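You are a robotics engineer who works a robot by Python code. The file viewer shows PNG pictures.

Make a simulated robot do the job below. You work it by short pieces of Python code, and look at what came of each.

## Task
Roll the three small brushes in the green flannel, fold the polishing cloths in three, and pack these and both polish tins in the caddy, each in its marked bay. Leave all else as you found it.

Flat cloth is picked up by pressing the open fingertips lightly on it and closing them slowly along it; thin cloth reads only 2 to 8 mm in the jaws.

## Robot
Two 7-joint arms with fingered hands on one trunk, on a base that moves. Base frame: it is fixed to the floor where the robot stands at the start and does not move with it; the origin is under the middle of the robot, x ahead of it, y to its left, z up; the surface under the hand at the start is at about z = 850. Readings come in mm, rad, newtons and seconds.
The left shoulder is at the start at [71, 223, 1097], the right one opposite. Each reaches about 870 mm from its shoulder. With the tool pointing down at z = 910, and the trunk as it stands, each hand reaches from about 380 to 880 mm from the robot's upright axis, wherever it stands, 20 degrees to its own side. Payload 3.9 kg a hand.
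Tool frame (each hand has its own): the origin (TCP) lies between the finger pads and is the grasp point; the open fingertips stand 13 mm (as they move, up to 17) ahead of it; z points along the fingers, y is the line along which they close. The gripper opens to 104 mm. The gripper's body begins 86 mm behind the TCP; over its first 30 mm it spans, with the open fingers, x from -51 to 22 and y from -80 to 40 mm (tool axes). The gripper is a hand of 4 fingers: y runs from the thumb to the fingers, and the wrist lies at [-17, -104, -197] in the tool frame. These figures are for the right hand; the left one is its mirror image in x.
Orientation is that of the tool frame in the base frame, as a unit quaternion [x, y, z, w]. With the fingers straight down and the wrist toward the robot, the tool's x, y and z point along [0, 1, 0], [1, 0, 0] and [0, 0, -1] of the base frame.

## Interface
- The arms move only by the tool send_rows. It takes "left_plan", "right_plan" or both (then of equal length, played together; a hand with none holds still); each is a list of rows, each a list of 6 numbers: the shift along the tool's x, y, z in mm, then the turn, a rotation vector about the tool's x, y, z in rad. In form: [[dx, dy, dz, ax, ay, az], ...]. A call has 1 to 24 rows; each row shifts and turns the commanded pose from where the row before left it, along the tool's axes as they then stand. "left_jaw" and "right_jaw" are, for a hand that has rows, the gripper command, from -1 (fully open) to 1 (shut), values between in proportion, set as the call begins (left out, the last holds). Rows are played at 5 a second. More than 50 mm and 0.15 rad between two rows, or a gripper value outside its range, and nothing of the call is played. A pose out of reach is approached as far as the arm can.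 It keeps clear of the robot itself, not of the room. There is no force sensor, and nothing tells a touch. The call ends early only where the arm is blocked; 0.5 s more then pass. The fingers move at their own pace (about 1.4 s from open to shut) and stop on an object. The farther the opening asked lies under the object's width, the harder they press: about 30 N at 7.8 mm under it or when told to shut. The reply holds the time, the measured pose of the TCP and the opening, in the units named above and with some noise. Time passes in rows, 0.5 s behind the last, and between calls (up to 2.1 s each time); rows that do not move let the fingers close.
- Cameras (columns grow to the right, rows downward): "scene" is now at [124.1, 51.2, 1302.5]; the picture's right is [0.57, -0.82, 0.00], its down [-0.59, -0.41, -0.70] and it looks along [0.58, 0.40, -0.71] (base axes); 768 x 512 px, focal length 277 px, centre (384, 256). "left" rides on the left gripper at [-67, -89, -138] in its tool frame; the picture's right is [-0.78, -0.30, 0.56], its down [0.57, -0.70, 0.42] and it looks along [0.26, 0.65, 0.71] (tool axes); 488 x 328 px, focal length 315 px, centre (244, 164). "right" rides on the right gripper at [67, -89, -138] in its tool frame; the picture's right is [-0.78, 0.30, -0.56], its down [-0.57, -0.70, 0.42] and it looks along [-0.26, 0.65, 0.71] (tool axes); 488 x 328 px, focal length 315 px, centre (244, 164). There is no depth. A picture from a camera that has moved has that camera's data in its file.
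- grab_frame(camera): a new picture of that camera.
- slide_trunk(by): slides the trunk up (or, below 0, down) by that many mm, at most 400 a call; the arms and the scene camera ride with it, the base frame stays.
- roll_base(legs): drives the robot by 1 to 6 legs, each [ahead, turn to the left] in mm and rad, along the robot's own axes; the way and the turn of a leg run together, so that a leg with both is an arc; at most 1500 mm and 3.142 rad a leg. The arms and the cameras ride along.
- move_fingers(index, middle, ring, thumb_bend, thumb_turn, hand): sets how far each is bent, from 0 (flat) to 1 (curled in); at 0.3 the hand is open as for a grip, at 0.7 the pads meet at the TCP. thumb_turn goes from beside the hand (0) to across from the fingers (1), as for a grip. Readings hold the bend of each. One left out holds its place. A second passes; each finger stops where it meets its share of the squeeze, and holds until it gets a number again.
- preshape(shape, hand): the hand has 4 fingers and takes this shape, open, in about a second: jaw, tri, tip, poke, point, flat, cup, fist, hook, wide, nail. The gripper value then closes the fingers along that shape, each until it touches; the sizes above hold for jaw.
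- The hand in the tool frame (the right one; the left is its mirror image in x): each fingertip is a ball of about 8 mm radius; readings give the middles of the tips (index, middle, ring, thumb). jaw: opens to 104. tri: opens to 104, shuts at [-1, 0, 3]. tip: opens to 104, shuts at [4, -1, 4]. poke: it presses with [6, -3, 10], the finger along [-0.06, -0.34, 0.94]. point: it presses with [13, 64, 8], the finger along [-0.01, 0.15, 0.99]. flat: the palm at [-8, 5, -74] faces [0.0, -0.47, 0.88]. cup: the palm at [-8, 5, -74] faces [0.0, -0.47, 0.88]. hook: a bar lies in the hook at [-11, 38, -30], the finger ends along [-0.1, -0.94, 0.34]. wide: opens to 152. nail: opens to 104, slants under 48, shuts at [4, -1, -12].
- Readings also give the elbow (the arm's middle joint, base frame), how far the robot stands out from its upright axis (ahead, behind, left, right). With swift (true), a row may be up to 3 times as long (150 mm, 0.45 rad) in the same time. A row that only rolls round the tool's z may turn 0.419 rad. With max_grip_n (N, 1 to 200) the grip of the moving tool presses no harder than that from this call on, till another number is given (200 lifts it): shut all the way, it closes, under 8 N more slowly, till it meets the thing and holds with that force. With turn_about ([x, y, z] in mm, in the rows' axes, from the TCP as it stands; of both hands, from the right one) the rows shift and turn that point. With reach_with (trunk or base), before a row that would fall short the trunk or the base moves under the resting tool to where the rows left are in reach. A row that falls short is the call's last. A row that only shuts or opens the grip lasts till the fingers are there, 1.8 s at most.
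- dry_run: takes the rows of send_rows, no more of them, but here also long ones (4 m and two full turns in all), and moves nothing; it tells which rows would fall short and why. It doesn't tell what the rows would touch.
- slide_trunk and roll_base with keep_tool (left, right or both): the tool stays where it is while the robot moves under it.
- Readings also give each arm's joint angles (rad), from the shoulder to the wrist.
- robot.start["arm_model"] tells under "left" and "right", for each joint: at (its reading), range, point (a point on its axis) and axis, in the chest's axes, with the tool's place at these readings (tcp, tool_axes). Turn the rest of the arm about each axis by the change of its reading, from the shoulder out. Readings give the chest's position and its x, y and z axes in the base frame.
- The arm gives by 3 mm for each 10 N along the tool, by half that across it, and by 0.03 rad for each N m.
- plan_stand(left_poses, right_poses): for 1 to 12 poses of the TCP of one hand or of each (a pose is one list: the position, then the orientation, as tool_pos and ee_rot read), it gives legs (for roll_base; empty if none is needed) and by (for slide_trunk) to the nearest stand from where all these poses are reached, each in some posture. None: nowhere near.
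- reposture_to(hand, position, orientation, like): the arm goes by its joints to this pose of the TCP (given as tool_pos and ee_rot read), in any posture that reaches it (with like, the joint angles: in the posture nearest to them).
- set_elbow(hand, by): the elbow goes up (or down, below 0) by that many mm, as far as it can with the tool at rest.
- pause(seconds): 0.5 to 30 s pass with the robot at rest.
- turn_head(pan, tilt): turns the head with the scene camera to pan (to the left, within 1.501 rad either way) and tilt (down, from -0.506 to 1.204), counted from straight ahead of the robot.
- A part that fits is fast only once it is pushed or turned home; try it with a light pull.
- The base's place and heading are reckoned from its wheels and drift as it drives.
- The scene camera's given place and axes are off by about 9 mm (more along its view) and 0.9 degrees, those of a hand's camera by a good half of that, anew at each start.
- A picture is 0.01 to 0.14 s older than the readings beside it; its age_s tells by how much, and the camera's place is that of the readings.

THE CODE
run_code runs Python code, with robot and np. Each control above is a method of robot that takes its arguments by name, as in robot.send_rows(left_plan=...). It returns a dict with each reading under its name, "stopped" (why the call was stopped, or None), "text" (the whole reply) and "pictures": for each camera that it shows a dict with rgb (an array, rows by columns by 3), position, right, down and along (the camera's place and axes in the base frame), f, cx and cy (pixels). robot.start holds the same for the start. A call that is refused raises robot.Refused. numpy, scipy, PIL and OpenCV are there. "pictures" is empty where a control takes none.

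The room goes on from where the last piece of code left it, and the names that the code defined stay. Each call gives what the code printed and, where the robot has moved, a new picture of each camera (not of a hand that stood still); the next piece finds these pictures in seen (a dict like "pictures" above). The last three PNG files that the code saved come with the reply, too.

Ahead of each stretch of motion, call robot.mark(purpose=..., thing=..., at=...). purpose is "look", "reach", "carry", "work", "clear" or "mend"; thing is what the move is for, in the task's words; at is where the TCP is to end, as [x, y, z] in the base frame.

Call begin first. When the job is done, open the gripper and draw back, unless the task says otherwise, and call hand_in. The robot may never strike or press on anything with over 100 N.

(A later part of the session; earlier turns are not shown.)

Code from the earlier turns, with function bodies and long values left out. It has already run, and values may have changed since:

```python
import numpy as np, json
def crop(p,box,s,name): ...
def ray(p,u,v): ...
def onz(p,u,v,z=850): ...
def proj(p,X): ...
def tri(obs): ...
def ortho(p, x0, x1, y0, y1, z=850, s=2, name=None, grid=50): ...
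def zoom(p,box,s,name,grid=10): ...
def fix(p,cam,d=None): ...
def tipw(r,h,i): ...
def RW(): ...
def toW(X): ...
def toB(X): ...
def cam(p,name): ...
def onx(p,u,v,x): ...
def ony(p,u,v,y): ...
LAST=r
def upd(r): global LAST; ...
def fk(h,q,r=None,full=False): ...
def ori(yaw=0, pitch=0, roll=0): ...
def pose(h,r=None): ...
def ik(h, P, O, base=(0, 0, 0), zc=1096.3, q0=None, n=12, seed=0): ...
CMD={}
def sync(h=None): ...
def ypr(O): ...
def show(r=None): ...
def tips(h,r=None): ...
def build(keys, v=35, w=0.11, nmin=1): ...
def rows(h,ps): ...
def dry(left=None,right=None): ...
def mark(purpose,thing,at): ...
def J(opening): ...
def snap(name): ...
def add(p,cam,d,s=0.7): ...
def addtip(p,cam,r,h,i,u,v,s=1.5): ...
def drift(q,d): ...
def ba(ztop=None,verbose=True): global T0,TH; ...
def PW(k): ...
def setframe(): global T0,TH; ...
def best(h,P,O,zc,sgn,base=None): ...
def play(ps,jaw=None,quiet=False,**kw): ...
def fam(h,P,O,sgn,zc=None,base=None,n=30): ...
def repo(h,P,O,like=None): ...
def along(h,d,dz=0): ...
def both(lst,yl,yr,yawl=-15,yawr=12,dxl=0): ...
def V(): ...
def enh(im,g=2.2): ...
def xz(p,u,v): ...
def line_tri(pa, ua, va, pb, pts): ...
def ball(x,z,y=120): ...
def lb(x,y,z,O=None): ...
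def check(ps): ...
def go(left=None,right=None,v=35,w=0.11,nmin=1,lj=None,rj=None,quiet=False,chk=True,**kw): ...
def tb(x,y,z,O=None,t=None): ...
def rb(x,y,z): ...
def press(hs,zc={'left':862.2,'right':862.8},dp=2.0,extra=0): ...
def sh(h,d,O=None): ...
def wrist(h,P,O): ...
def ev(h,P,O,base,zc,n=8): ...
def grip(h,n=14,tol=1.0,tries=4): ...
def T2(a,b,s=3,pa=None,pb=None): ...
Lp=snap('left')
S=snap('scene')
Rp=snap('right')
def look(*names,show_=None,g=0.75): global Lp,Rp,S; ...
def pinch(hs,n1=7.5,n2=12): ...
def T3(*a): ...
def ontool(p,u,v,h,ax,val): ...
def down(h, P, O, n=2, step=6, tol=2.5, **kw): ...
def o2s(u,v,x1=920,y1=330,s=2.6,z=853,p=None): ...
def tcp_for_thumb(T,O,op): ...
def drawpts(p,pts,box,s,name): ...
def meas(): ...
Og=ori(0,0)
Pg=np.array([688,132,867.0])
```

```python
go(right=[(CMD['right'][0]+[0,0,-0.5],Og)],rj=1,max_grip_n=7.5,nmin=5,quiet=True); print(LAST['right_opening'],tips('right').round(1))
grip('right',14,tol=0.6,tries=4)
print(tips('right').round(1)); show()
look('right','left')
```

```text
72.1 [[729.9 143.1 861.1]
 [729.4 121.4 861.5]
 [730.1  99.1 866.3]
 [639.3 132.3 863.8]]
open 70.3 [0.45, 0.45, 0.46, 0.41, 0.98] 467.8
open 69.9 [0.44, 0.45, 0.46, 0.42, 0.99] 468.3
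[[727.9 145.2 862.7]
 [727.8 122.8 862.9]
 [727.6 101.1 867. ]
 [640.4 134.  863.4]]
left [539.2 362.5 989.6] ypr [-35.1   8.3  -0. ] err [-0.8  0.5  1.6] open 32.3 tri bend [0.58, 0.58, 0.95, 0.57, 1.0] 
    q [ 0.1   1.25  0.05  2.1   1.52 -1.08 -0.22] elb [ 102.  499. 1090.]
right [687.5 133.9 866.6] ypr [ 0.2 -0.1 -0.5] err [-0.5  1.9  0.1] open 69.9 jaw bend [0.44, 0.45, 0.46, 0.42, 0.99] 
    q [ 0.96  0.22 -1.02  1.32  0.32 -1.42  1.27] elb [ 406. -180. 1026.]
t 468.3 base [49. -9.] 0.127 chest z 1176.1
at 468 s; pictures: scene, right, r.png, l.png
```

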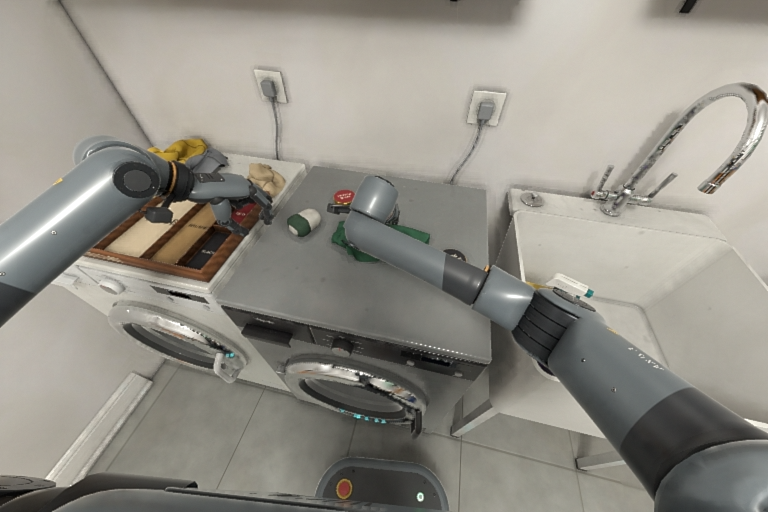

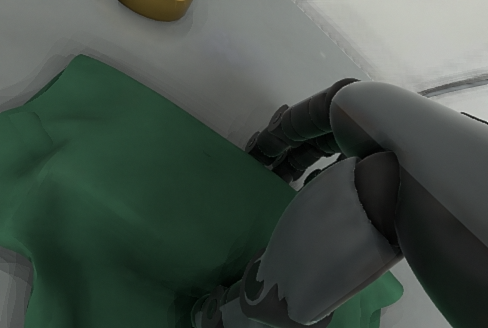

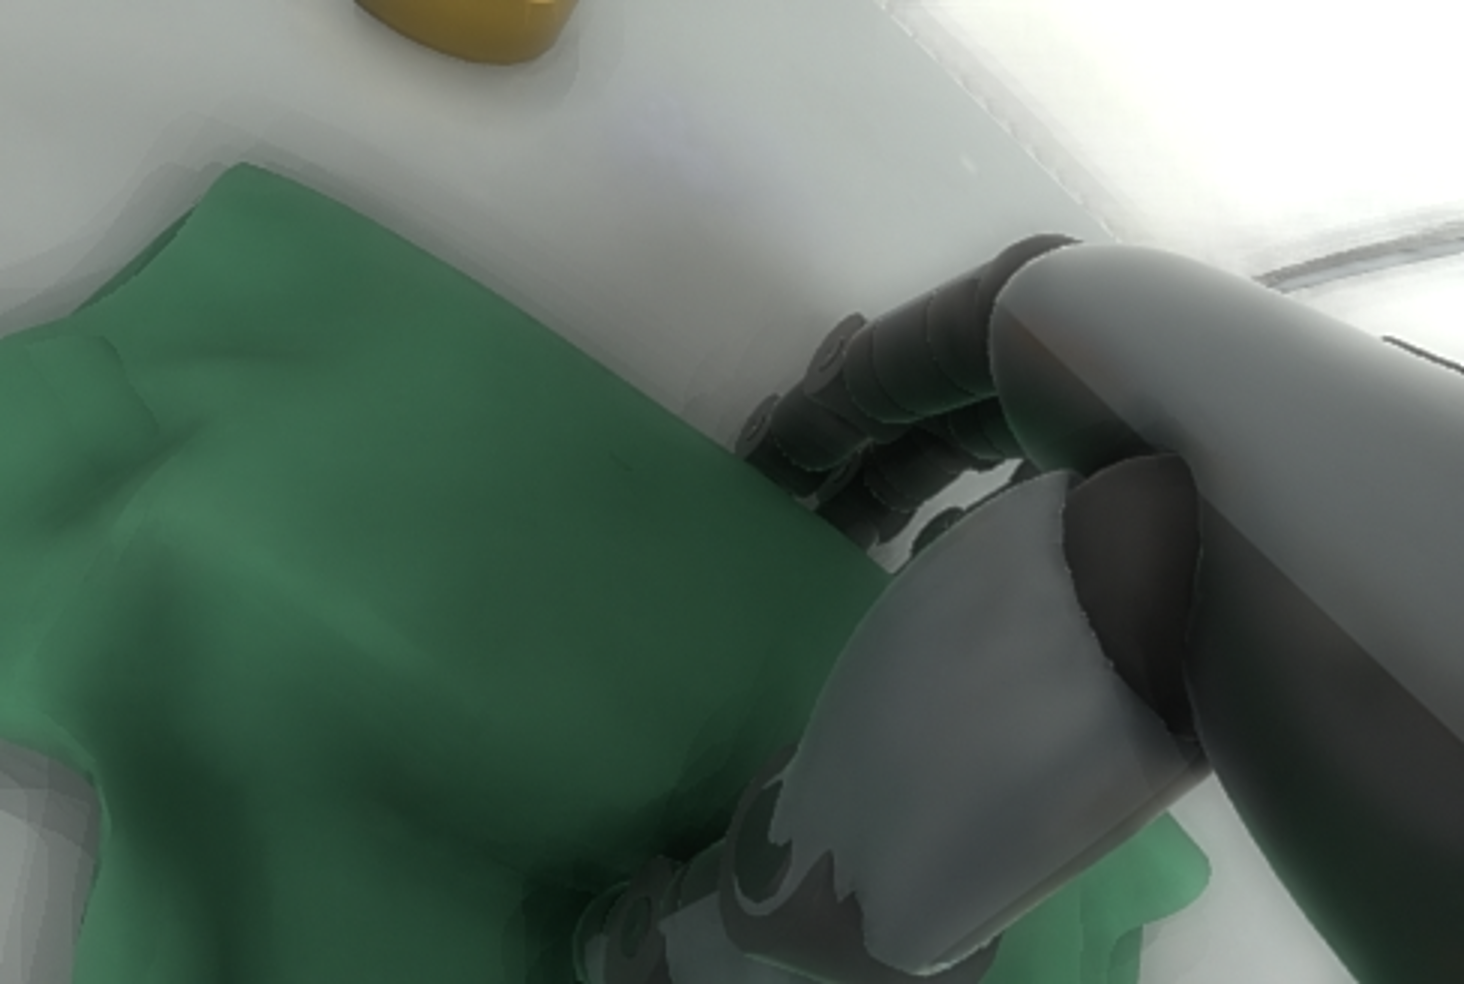

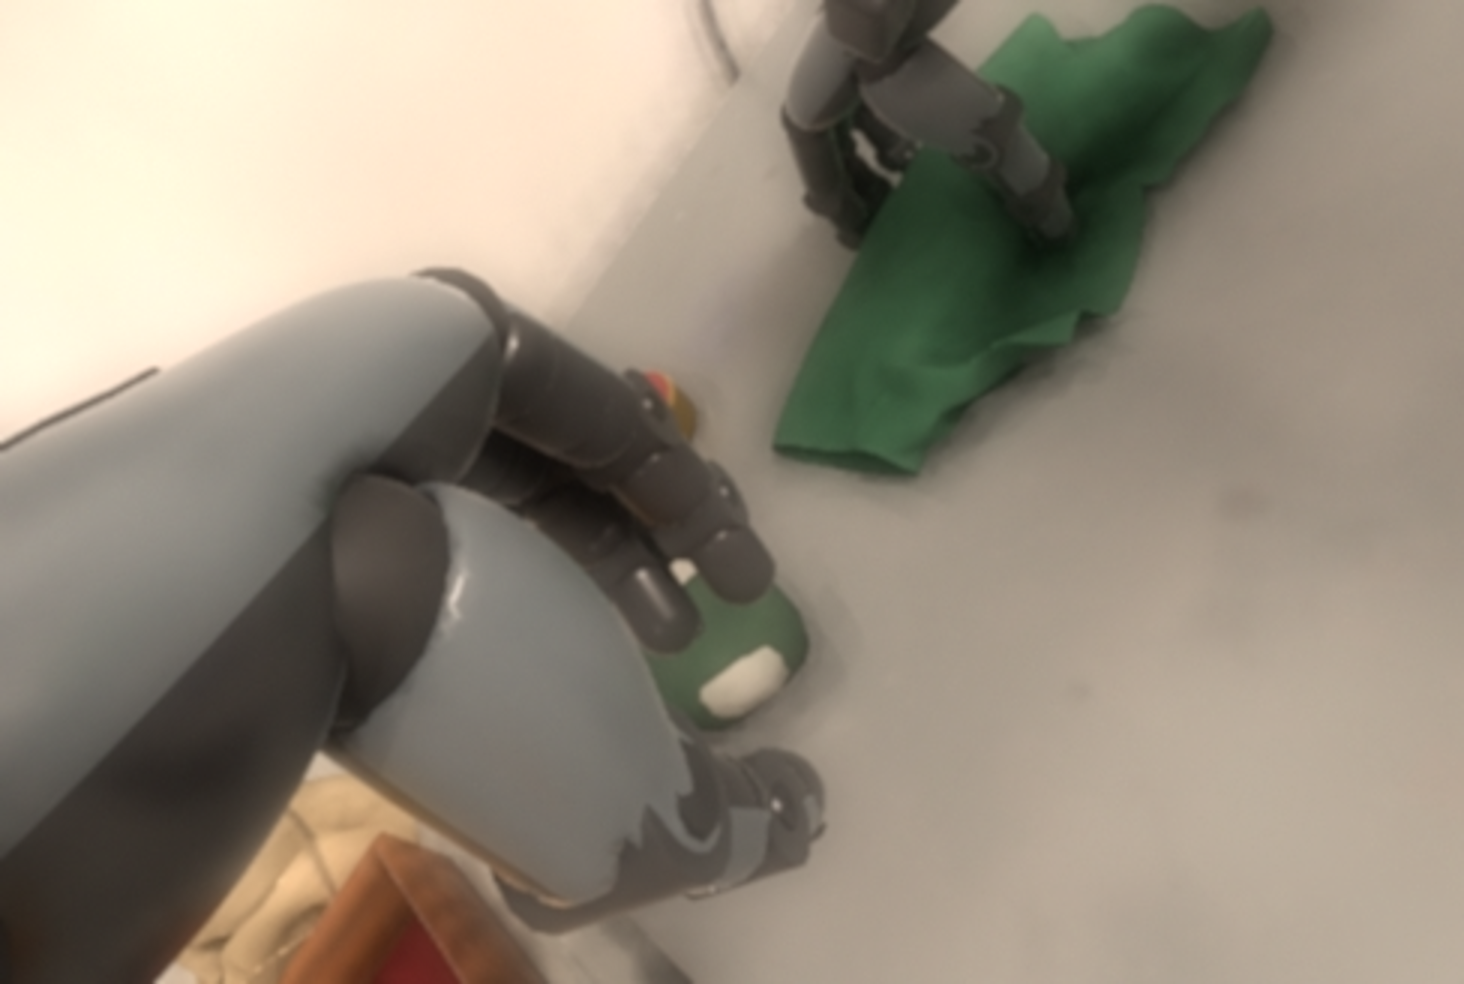

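```python
mark('carry','rolled green flannel to the BRUSHES bay',[619,615,885])
go(right=[(CMD['right'][0]+[0,0,16],Og)],v=5,quiet=True); print(LAST['right_opening'],tips('right').round(1))
look('right','left')
```

```text
59.5 [[723.5 143.8 877. ]
 [723.9 123.  877.2]
 [723.9 100.6 881.4]
 [647.8 133.7 877.9]]
at 470 s; pictures: scene, right, r.png, l.png
```

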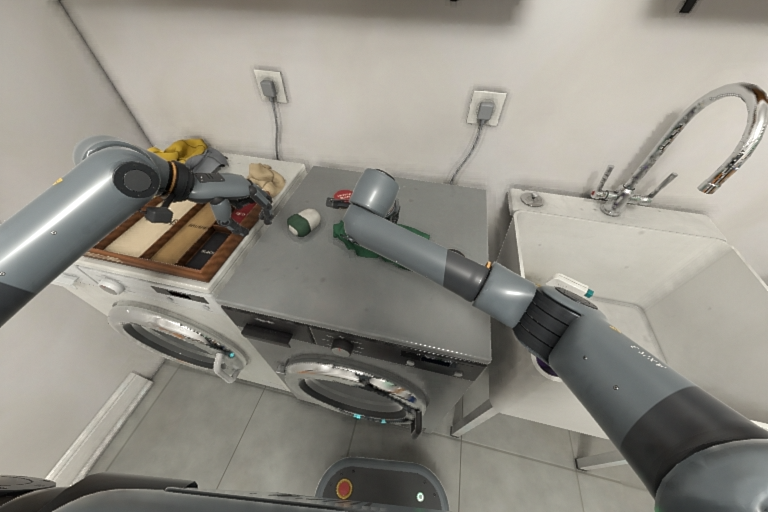

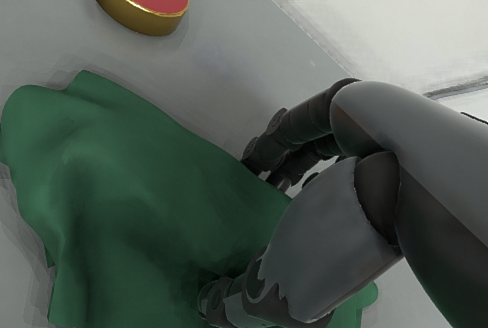

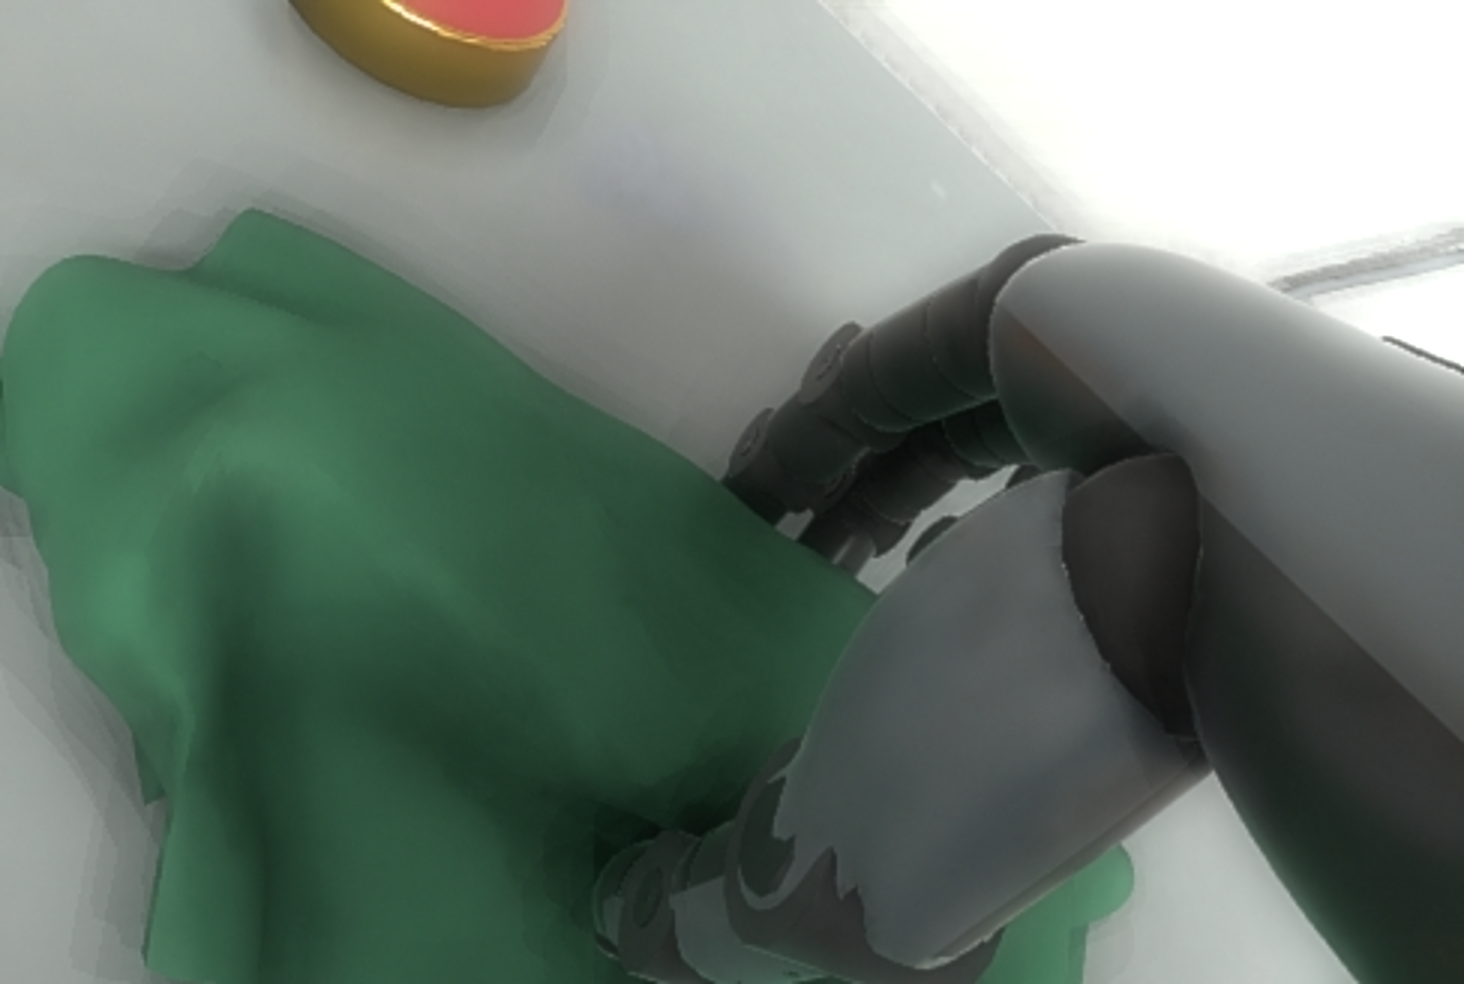

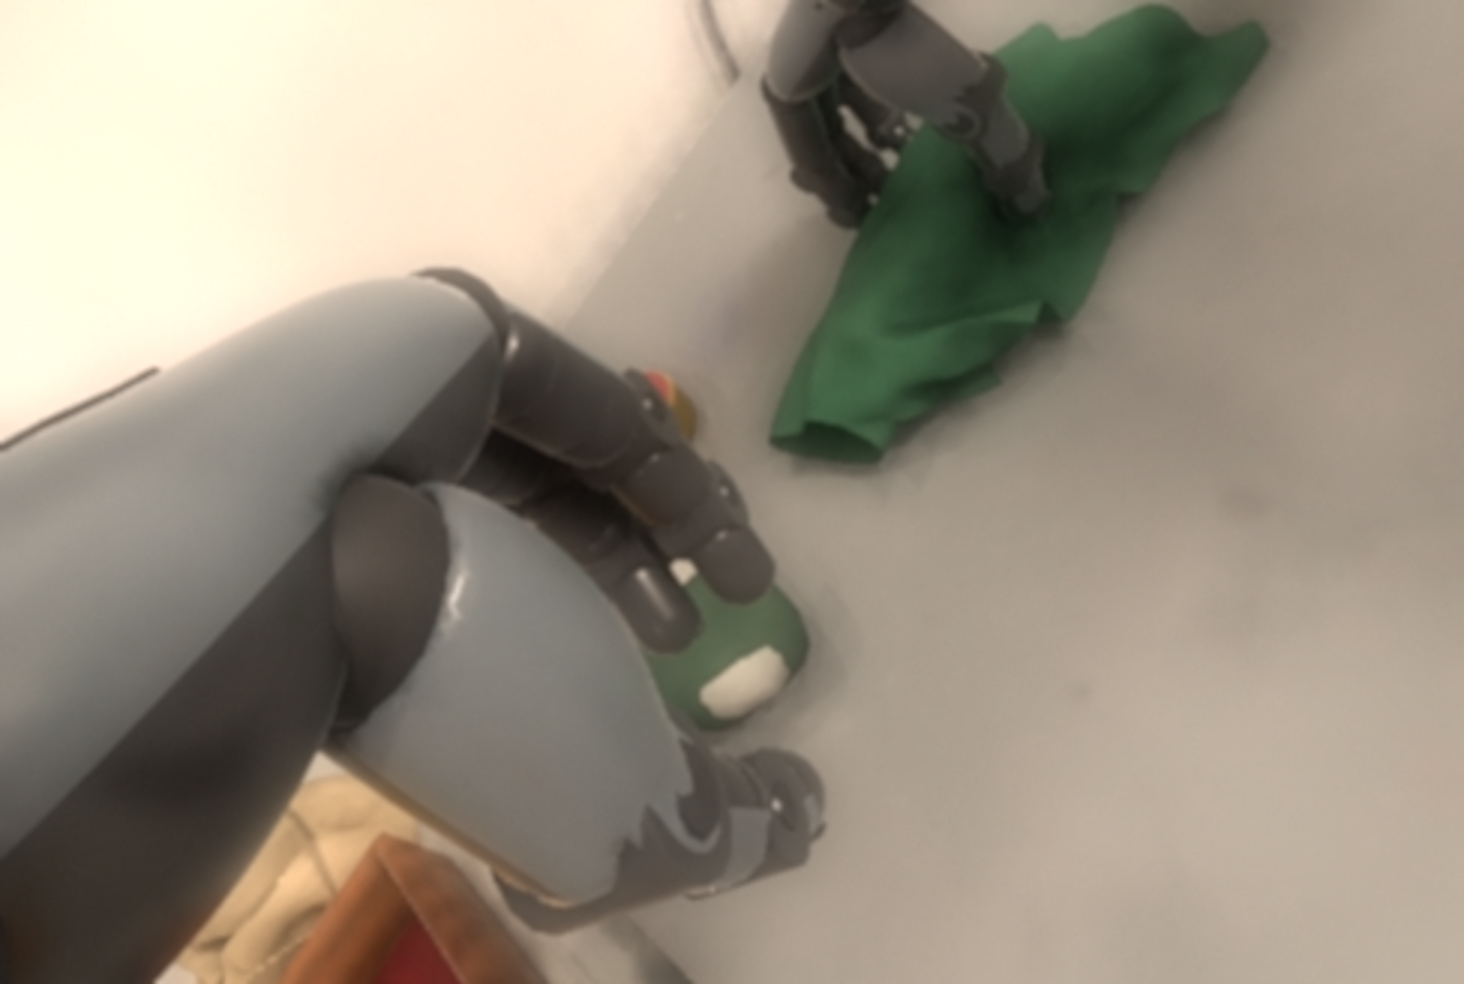

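```python
go(right=[(CMD['right'][0]+[0,0,25],Og)],v=7,quiet=True); print(LAST['right_opening'],tips('right').round(1))
look('right','left')
zoom(Lp,(240,0,440,170),6,'z.png',grid=20)
```

```text
28.8 [[707.3 142.9 900.2]
 [709.9 122.  900.2]
 [716.4 101.2 904.4]
 [666.3 132.5 901.4]]
at 473 s; pictures: scene, right, r.png, l.png, z.png
```

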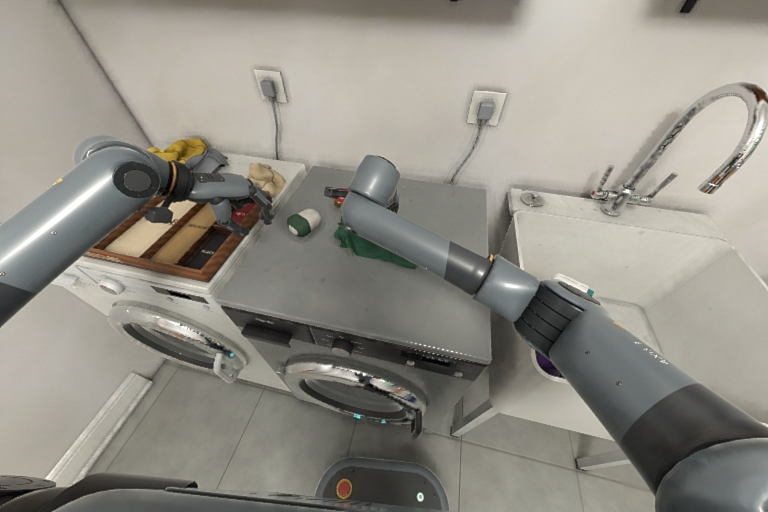

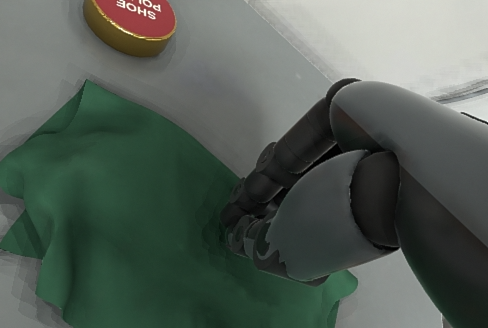

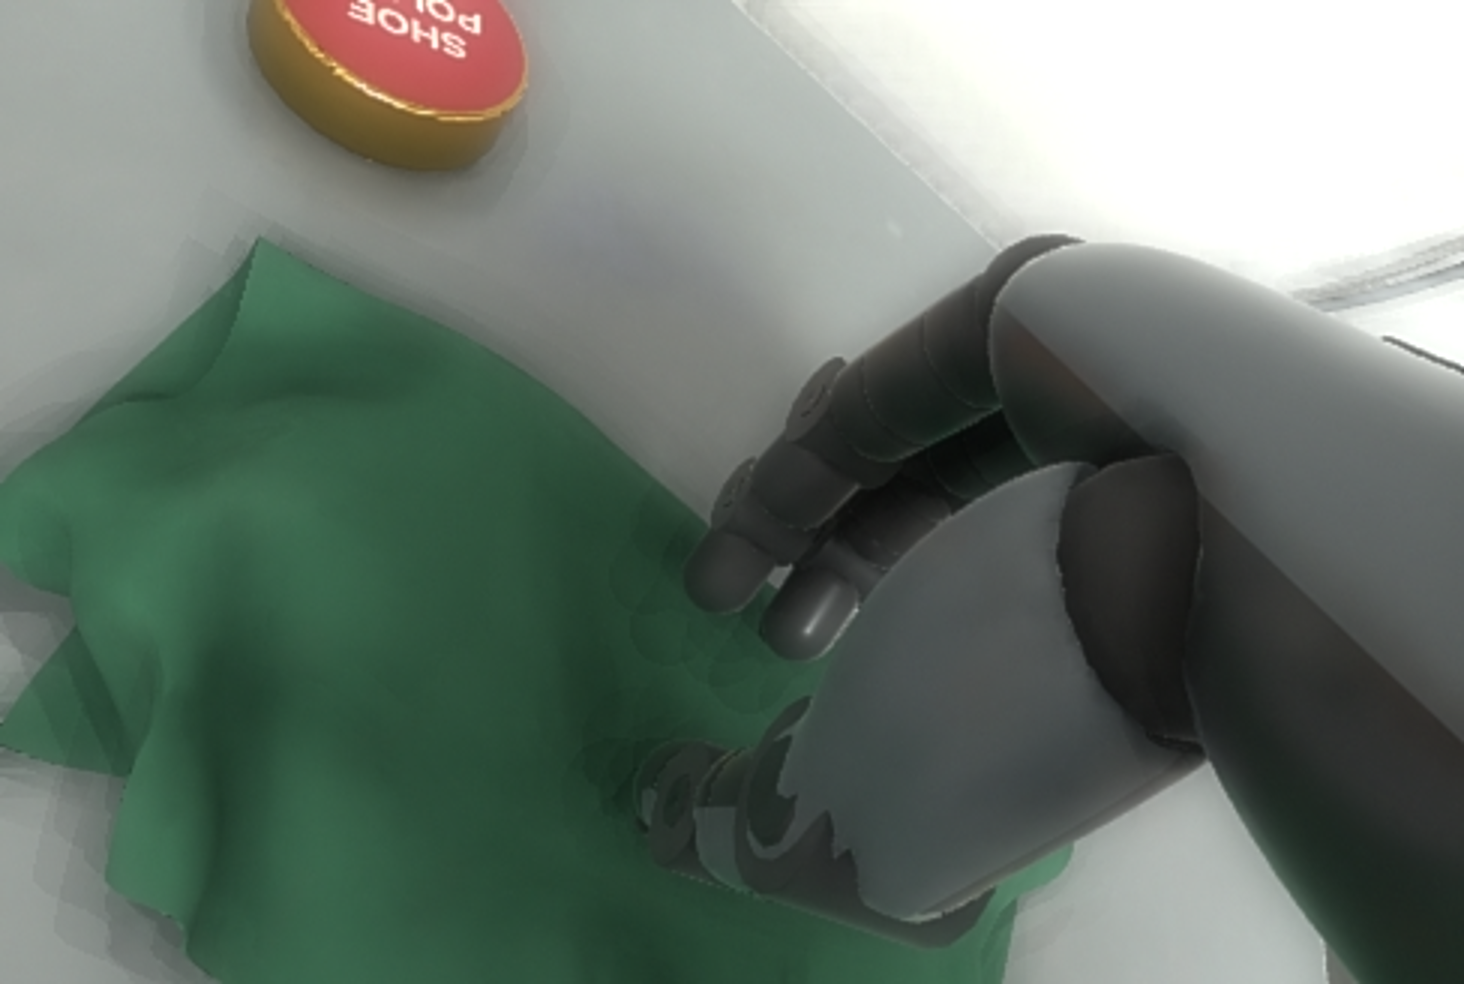

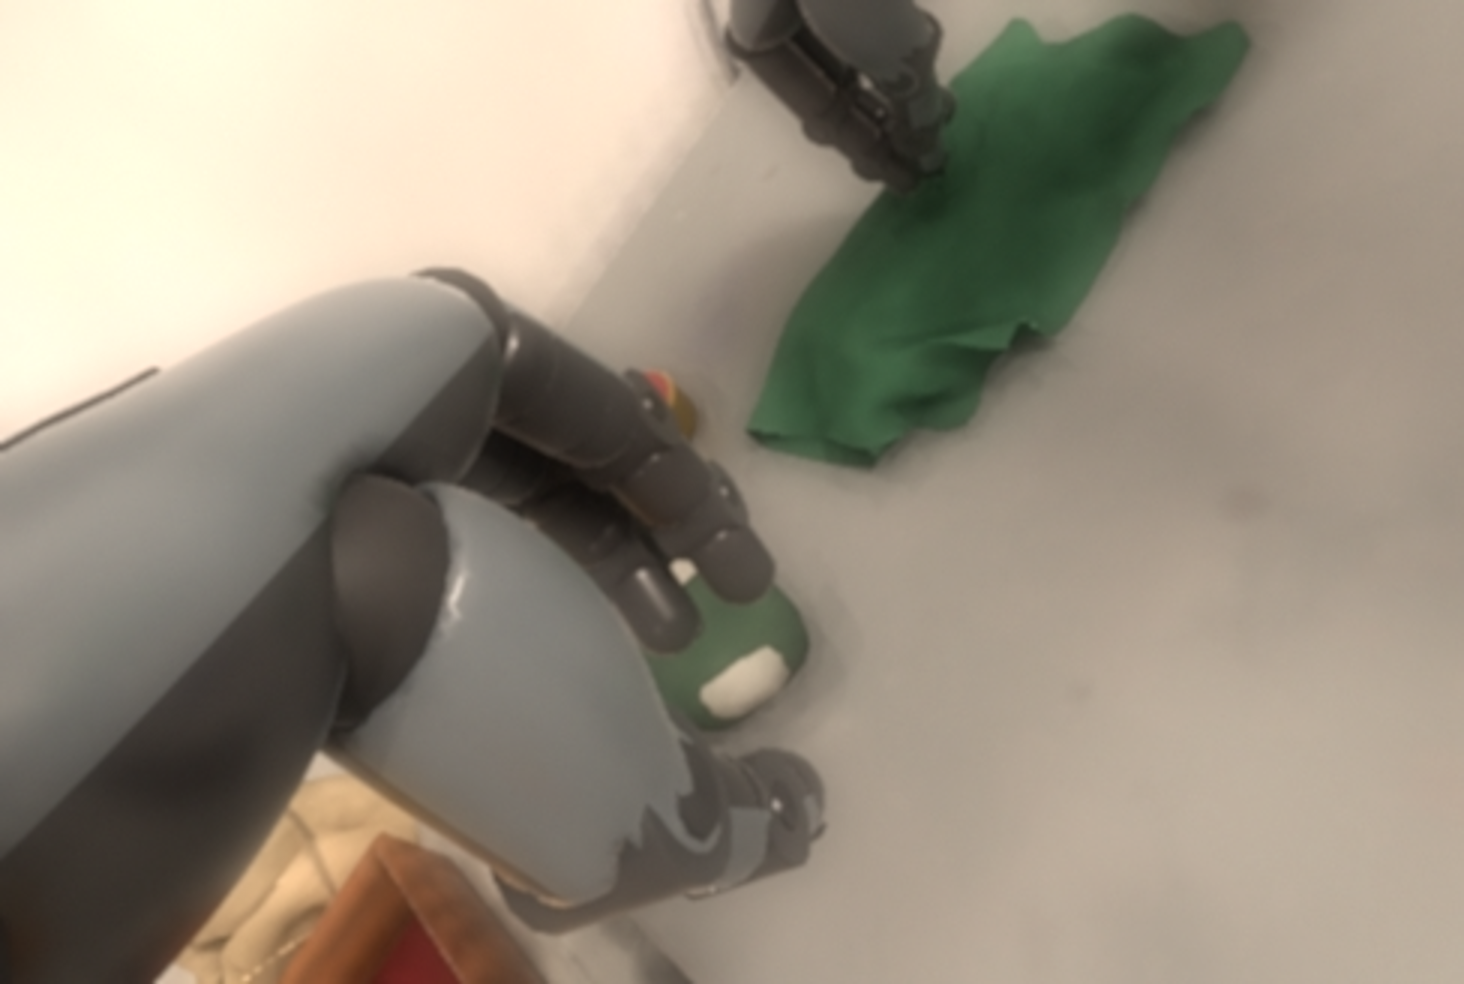

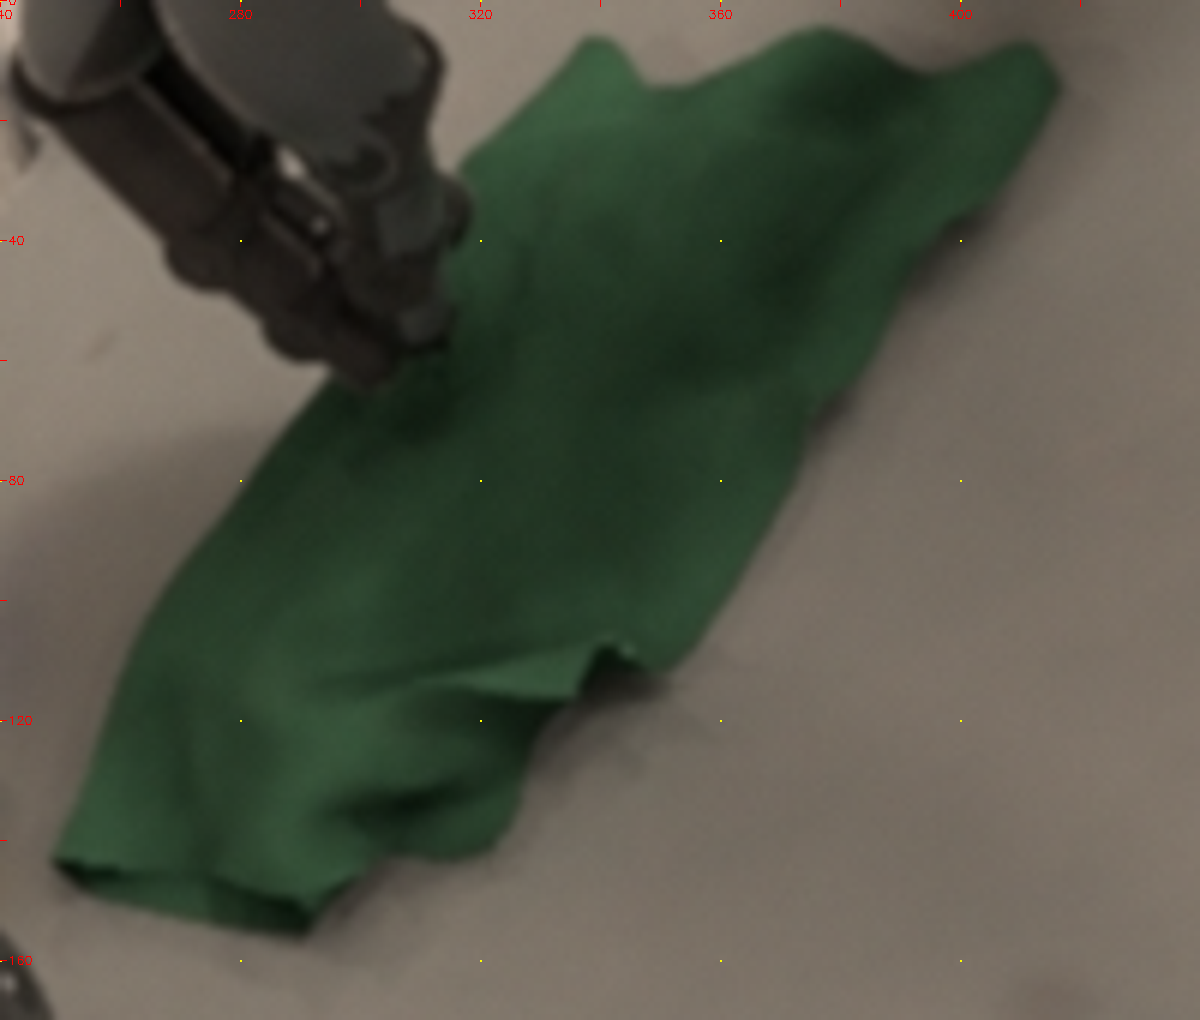

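```python
mark('mend','rolled green flannel, by its ends',[685,30,865])
go(right=[([684,110,935],ori(4)),([676,22,940],ori(12))],left=[([600,300,975],ori(-22,4)),([672,238,940],ori(-10))],rj=-1,lj=-1,v=30)
look('right','left','scene')
ortho(S,560,820,-30,300,z=865,s=3.4,name='o.png',grid=20)
```

```text
left [670.8 237.1 939.8] ypr [-9.9 -0.4  0.1] err [-1.2 -0.9 -0.2] open 95.7 tri bend [0.3, 0.3, 0.95, 0.36, 0.98] 
    q [ 0.73  0.84 -0.66  1.8   0.8  -1.25  0.56] elb [ 271.  428. 1052.]
right [675.6  23.1 937.7] ypr [12.4 -0.1 -0.3] err [-0.4  1.1 -2.3] open 94.9 jaw bend [0.3, 0.3, 0.3, 0.35, 0.98] 
    q [ 0.82  0.57 -0.81  1.8   0.48 -1.48  0.96] elb [ 396. -292. 1028.]
t 475.4 base [49. -9.] 0.127 chest z 1176.0
at 479 s; pictures: scene, right, left, r.png, l.png, o.png
```

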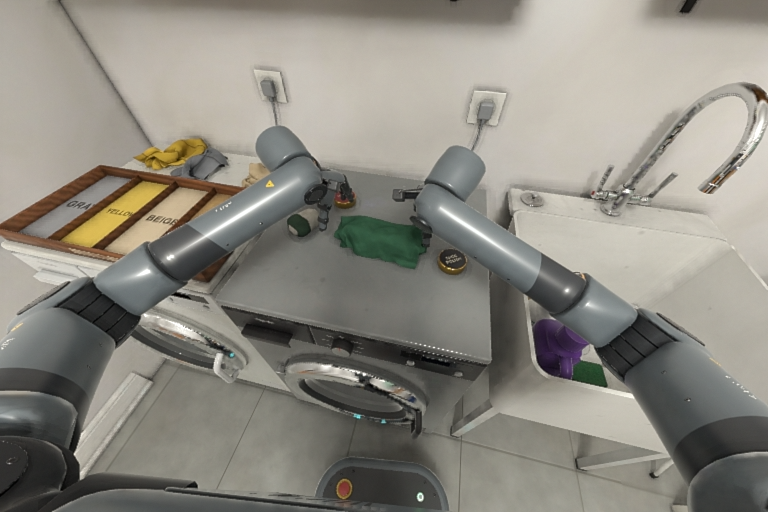

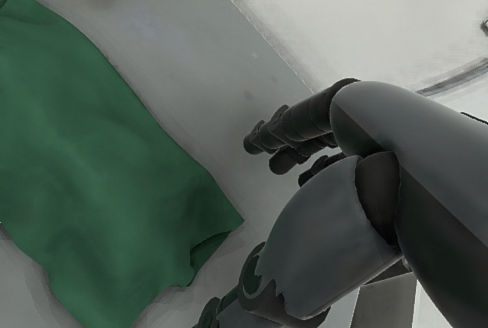

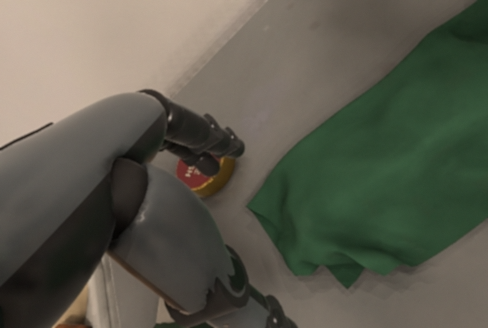

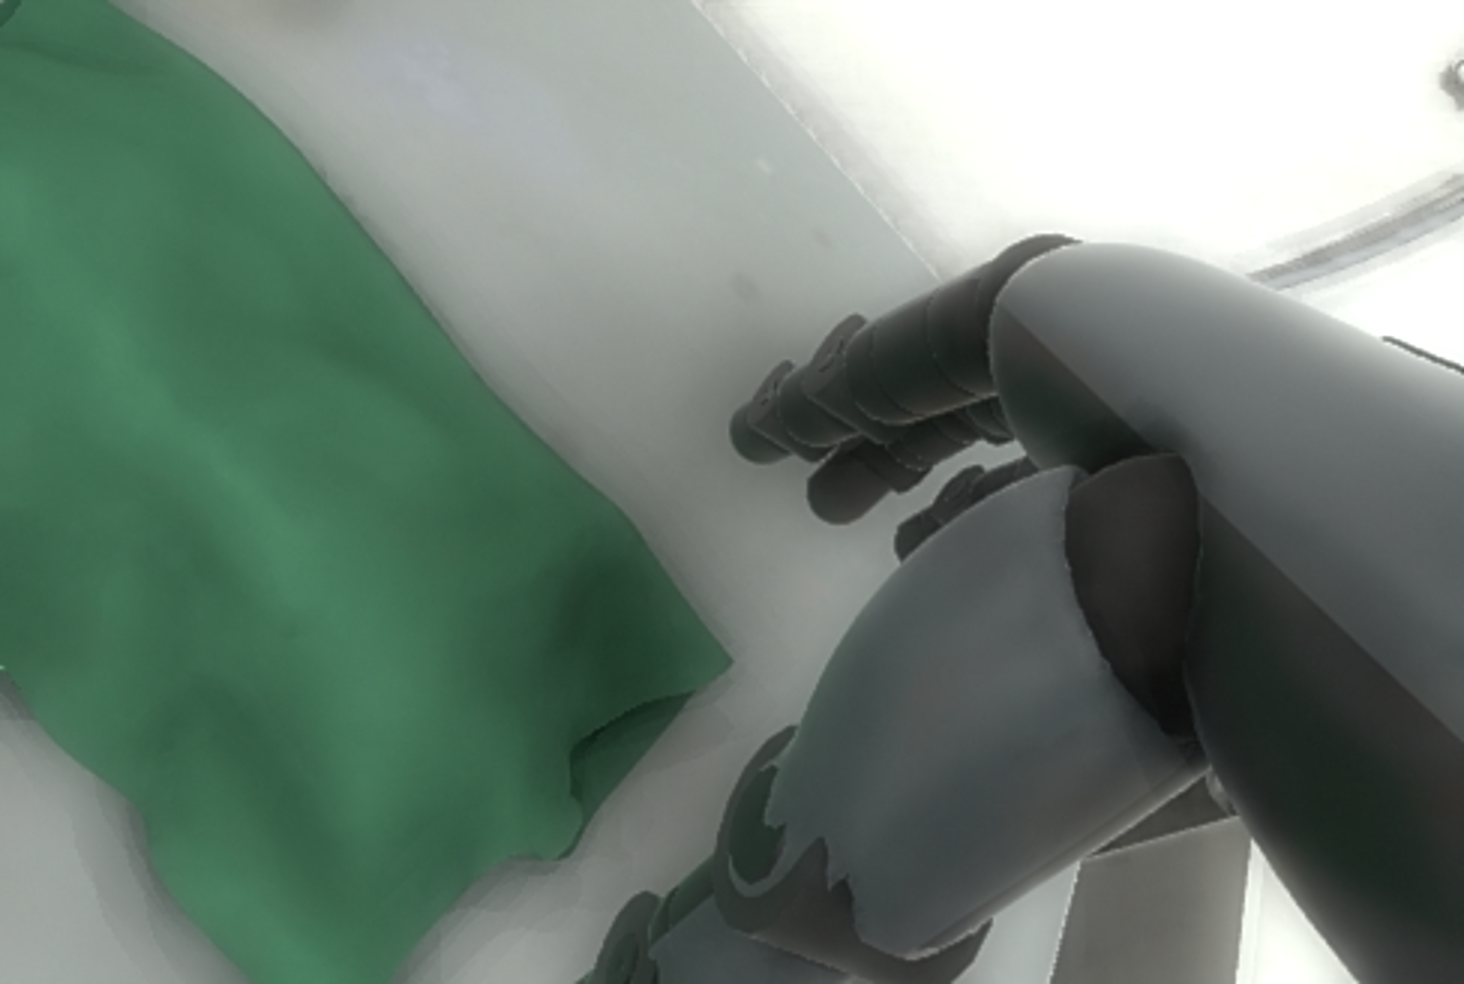

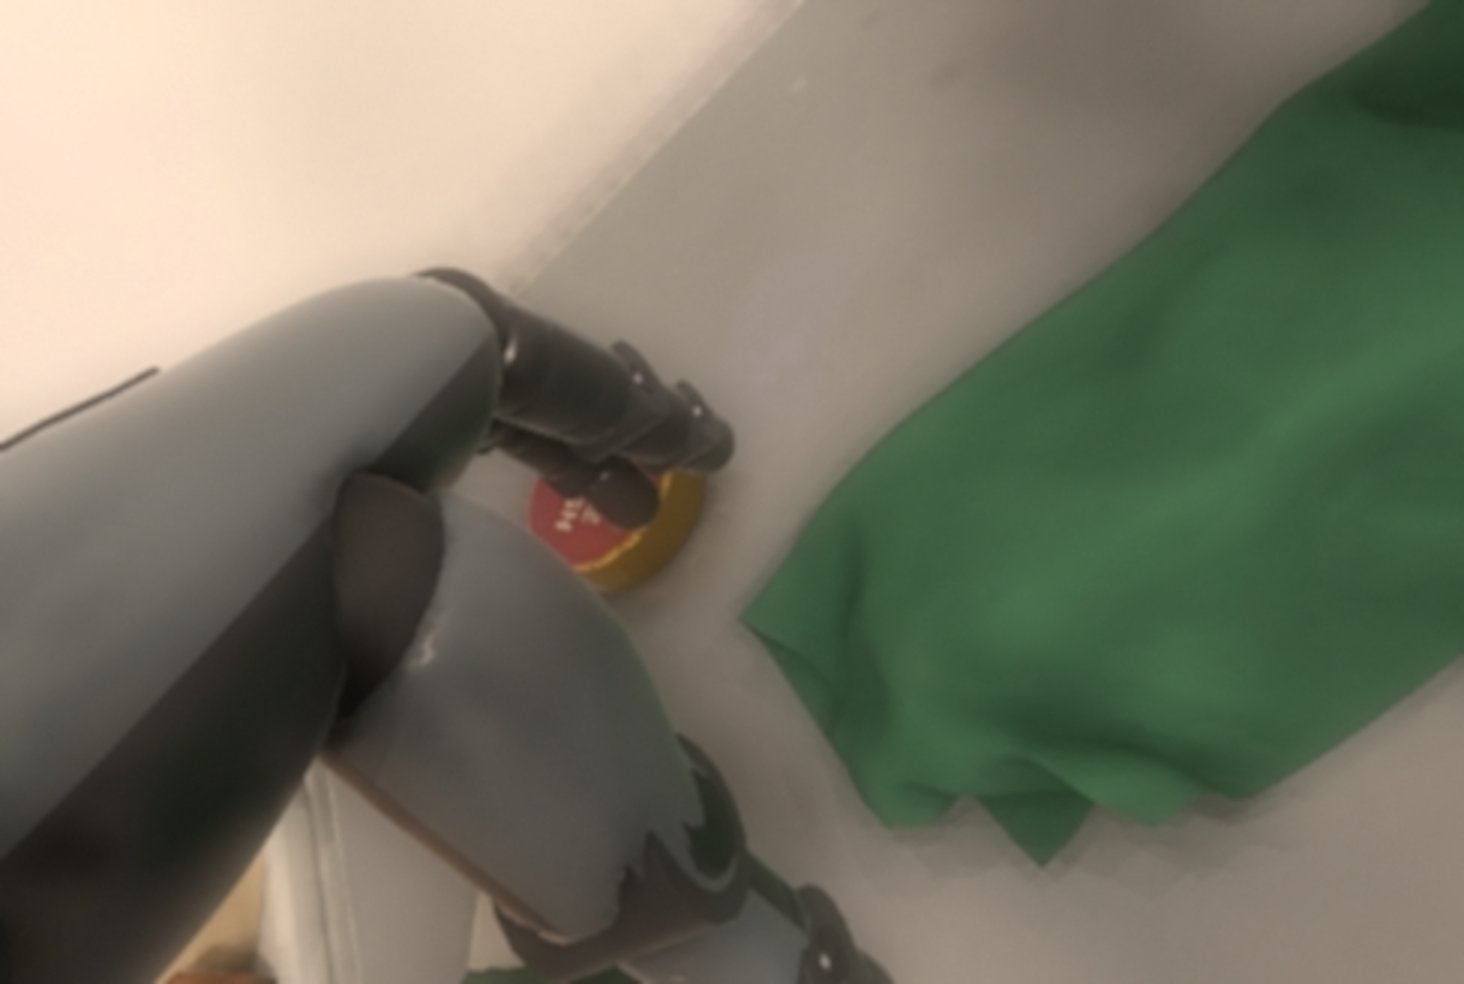

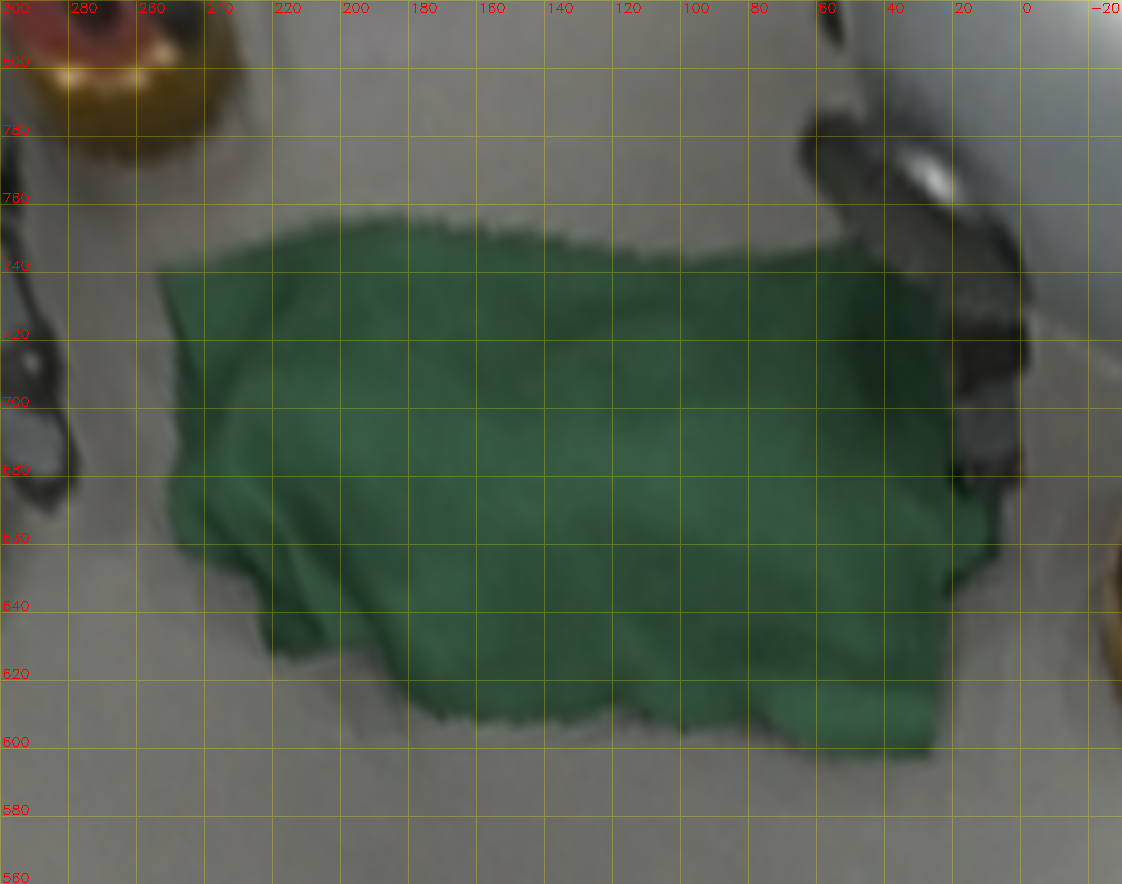

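```python
def o2s(u,v,x1=820,y1=300,s=3.4,z=865):
    return proj(S,np.array([x1-v/s,y1-u/s,z]))
print('L far corner',tri([(S,*o2s(160,268)),(Lp,743/3,622/3)]))
print('L near corner',tri([(S,*o2s(180,550)),(Lp,885/3,825/3)]))
print('A',tri([(S,*o2s(270,655)),(Lp,1043/3,866/3)]))
print('R near corner',tri([(S,*o2s(997,556)),(Rp,560/3,858/3)]))
for z in (853,860): print(z,'R far corner',onz(Rp,733/3,660/3,z).round(1),'R edge',onz(Rp,640/3,755/3,z).round(1),'L edge',onz(Lp,810/3,715/3,z).round(1))
for z in (862,870):
    print(z,'far R',[onz(Rp,u/3,v/3,z).round(0)[:2] for u,v in ((200,65),(290,140),(400,275),(490,390),(625,512),(690,605))],'L',[onz(Lp,u/3,v/3,z).round(0)[:2] for u,v in ((790,555),(860,460),(950,385),(1120,258),(1280,105))])
zoom(Rp,(130,150,260,300),8,'z.png',grid=10)
zoom(Lp,(230,150,400,300),7,'z2.png',grid=10)
ortho(Rp,600,780,-20,160,z=858,s=5,name='o.png',grid=20)
```

```text
L far corner (array([729.13884354, 248.78679922, 875.76278768]), [array([-0.3,  0. ]), array([ 0.4, -0.8])])
L near corner (array([666.22488144, 251.41640306, 856.28162678]), [array([-0.2, -0. ]), array([ 0.4, -0.6])])
A (array([636.18661532, 225.35709388, 854.53545636]), [array([-0.3,  0. ]), array([ 0.6, -0.9])])
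R near corner (array([663.82240967,   7.34083432, 856.19718271]), [array([-0.4,  0.2]), array([1.4, 0.2])])
853 R far corner [742.3  -2.  853. ] R edge [698.8   5.3 853. ] L edge [705.7 254.1 853. ]
860 R far corner [7.371e+02 3.000e-01 8.600e+02] R edge [695.    7.4 860. ] L edge [701.6 252.1 860. ]
862 far R [array([752., 216.]), array([755., 189.]), array([749., 142.]), array([743., 103.]), array([746.,  52.]), array([739.,  21.])] L [array([746., 230.]), array([754., 195.]), array([752., 161.]), array([744., 104.]), array([745.,  47.])]
870 far R [array([745., 211.]), array([749., 184.]), array([743., 140.]), array([737., 102.]), array([740.,  53.]), array([733.,  23.])] L [array([740., 228.]), array([748., 195.]), array([745., 162.]), array([738., 107.]), array([739.,  52.])]
at 479 s; pictures: z.png, z2.png, o.png
```

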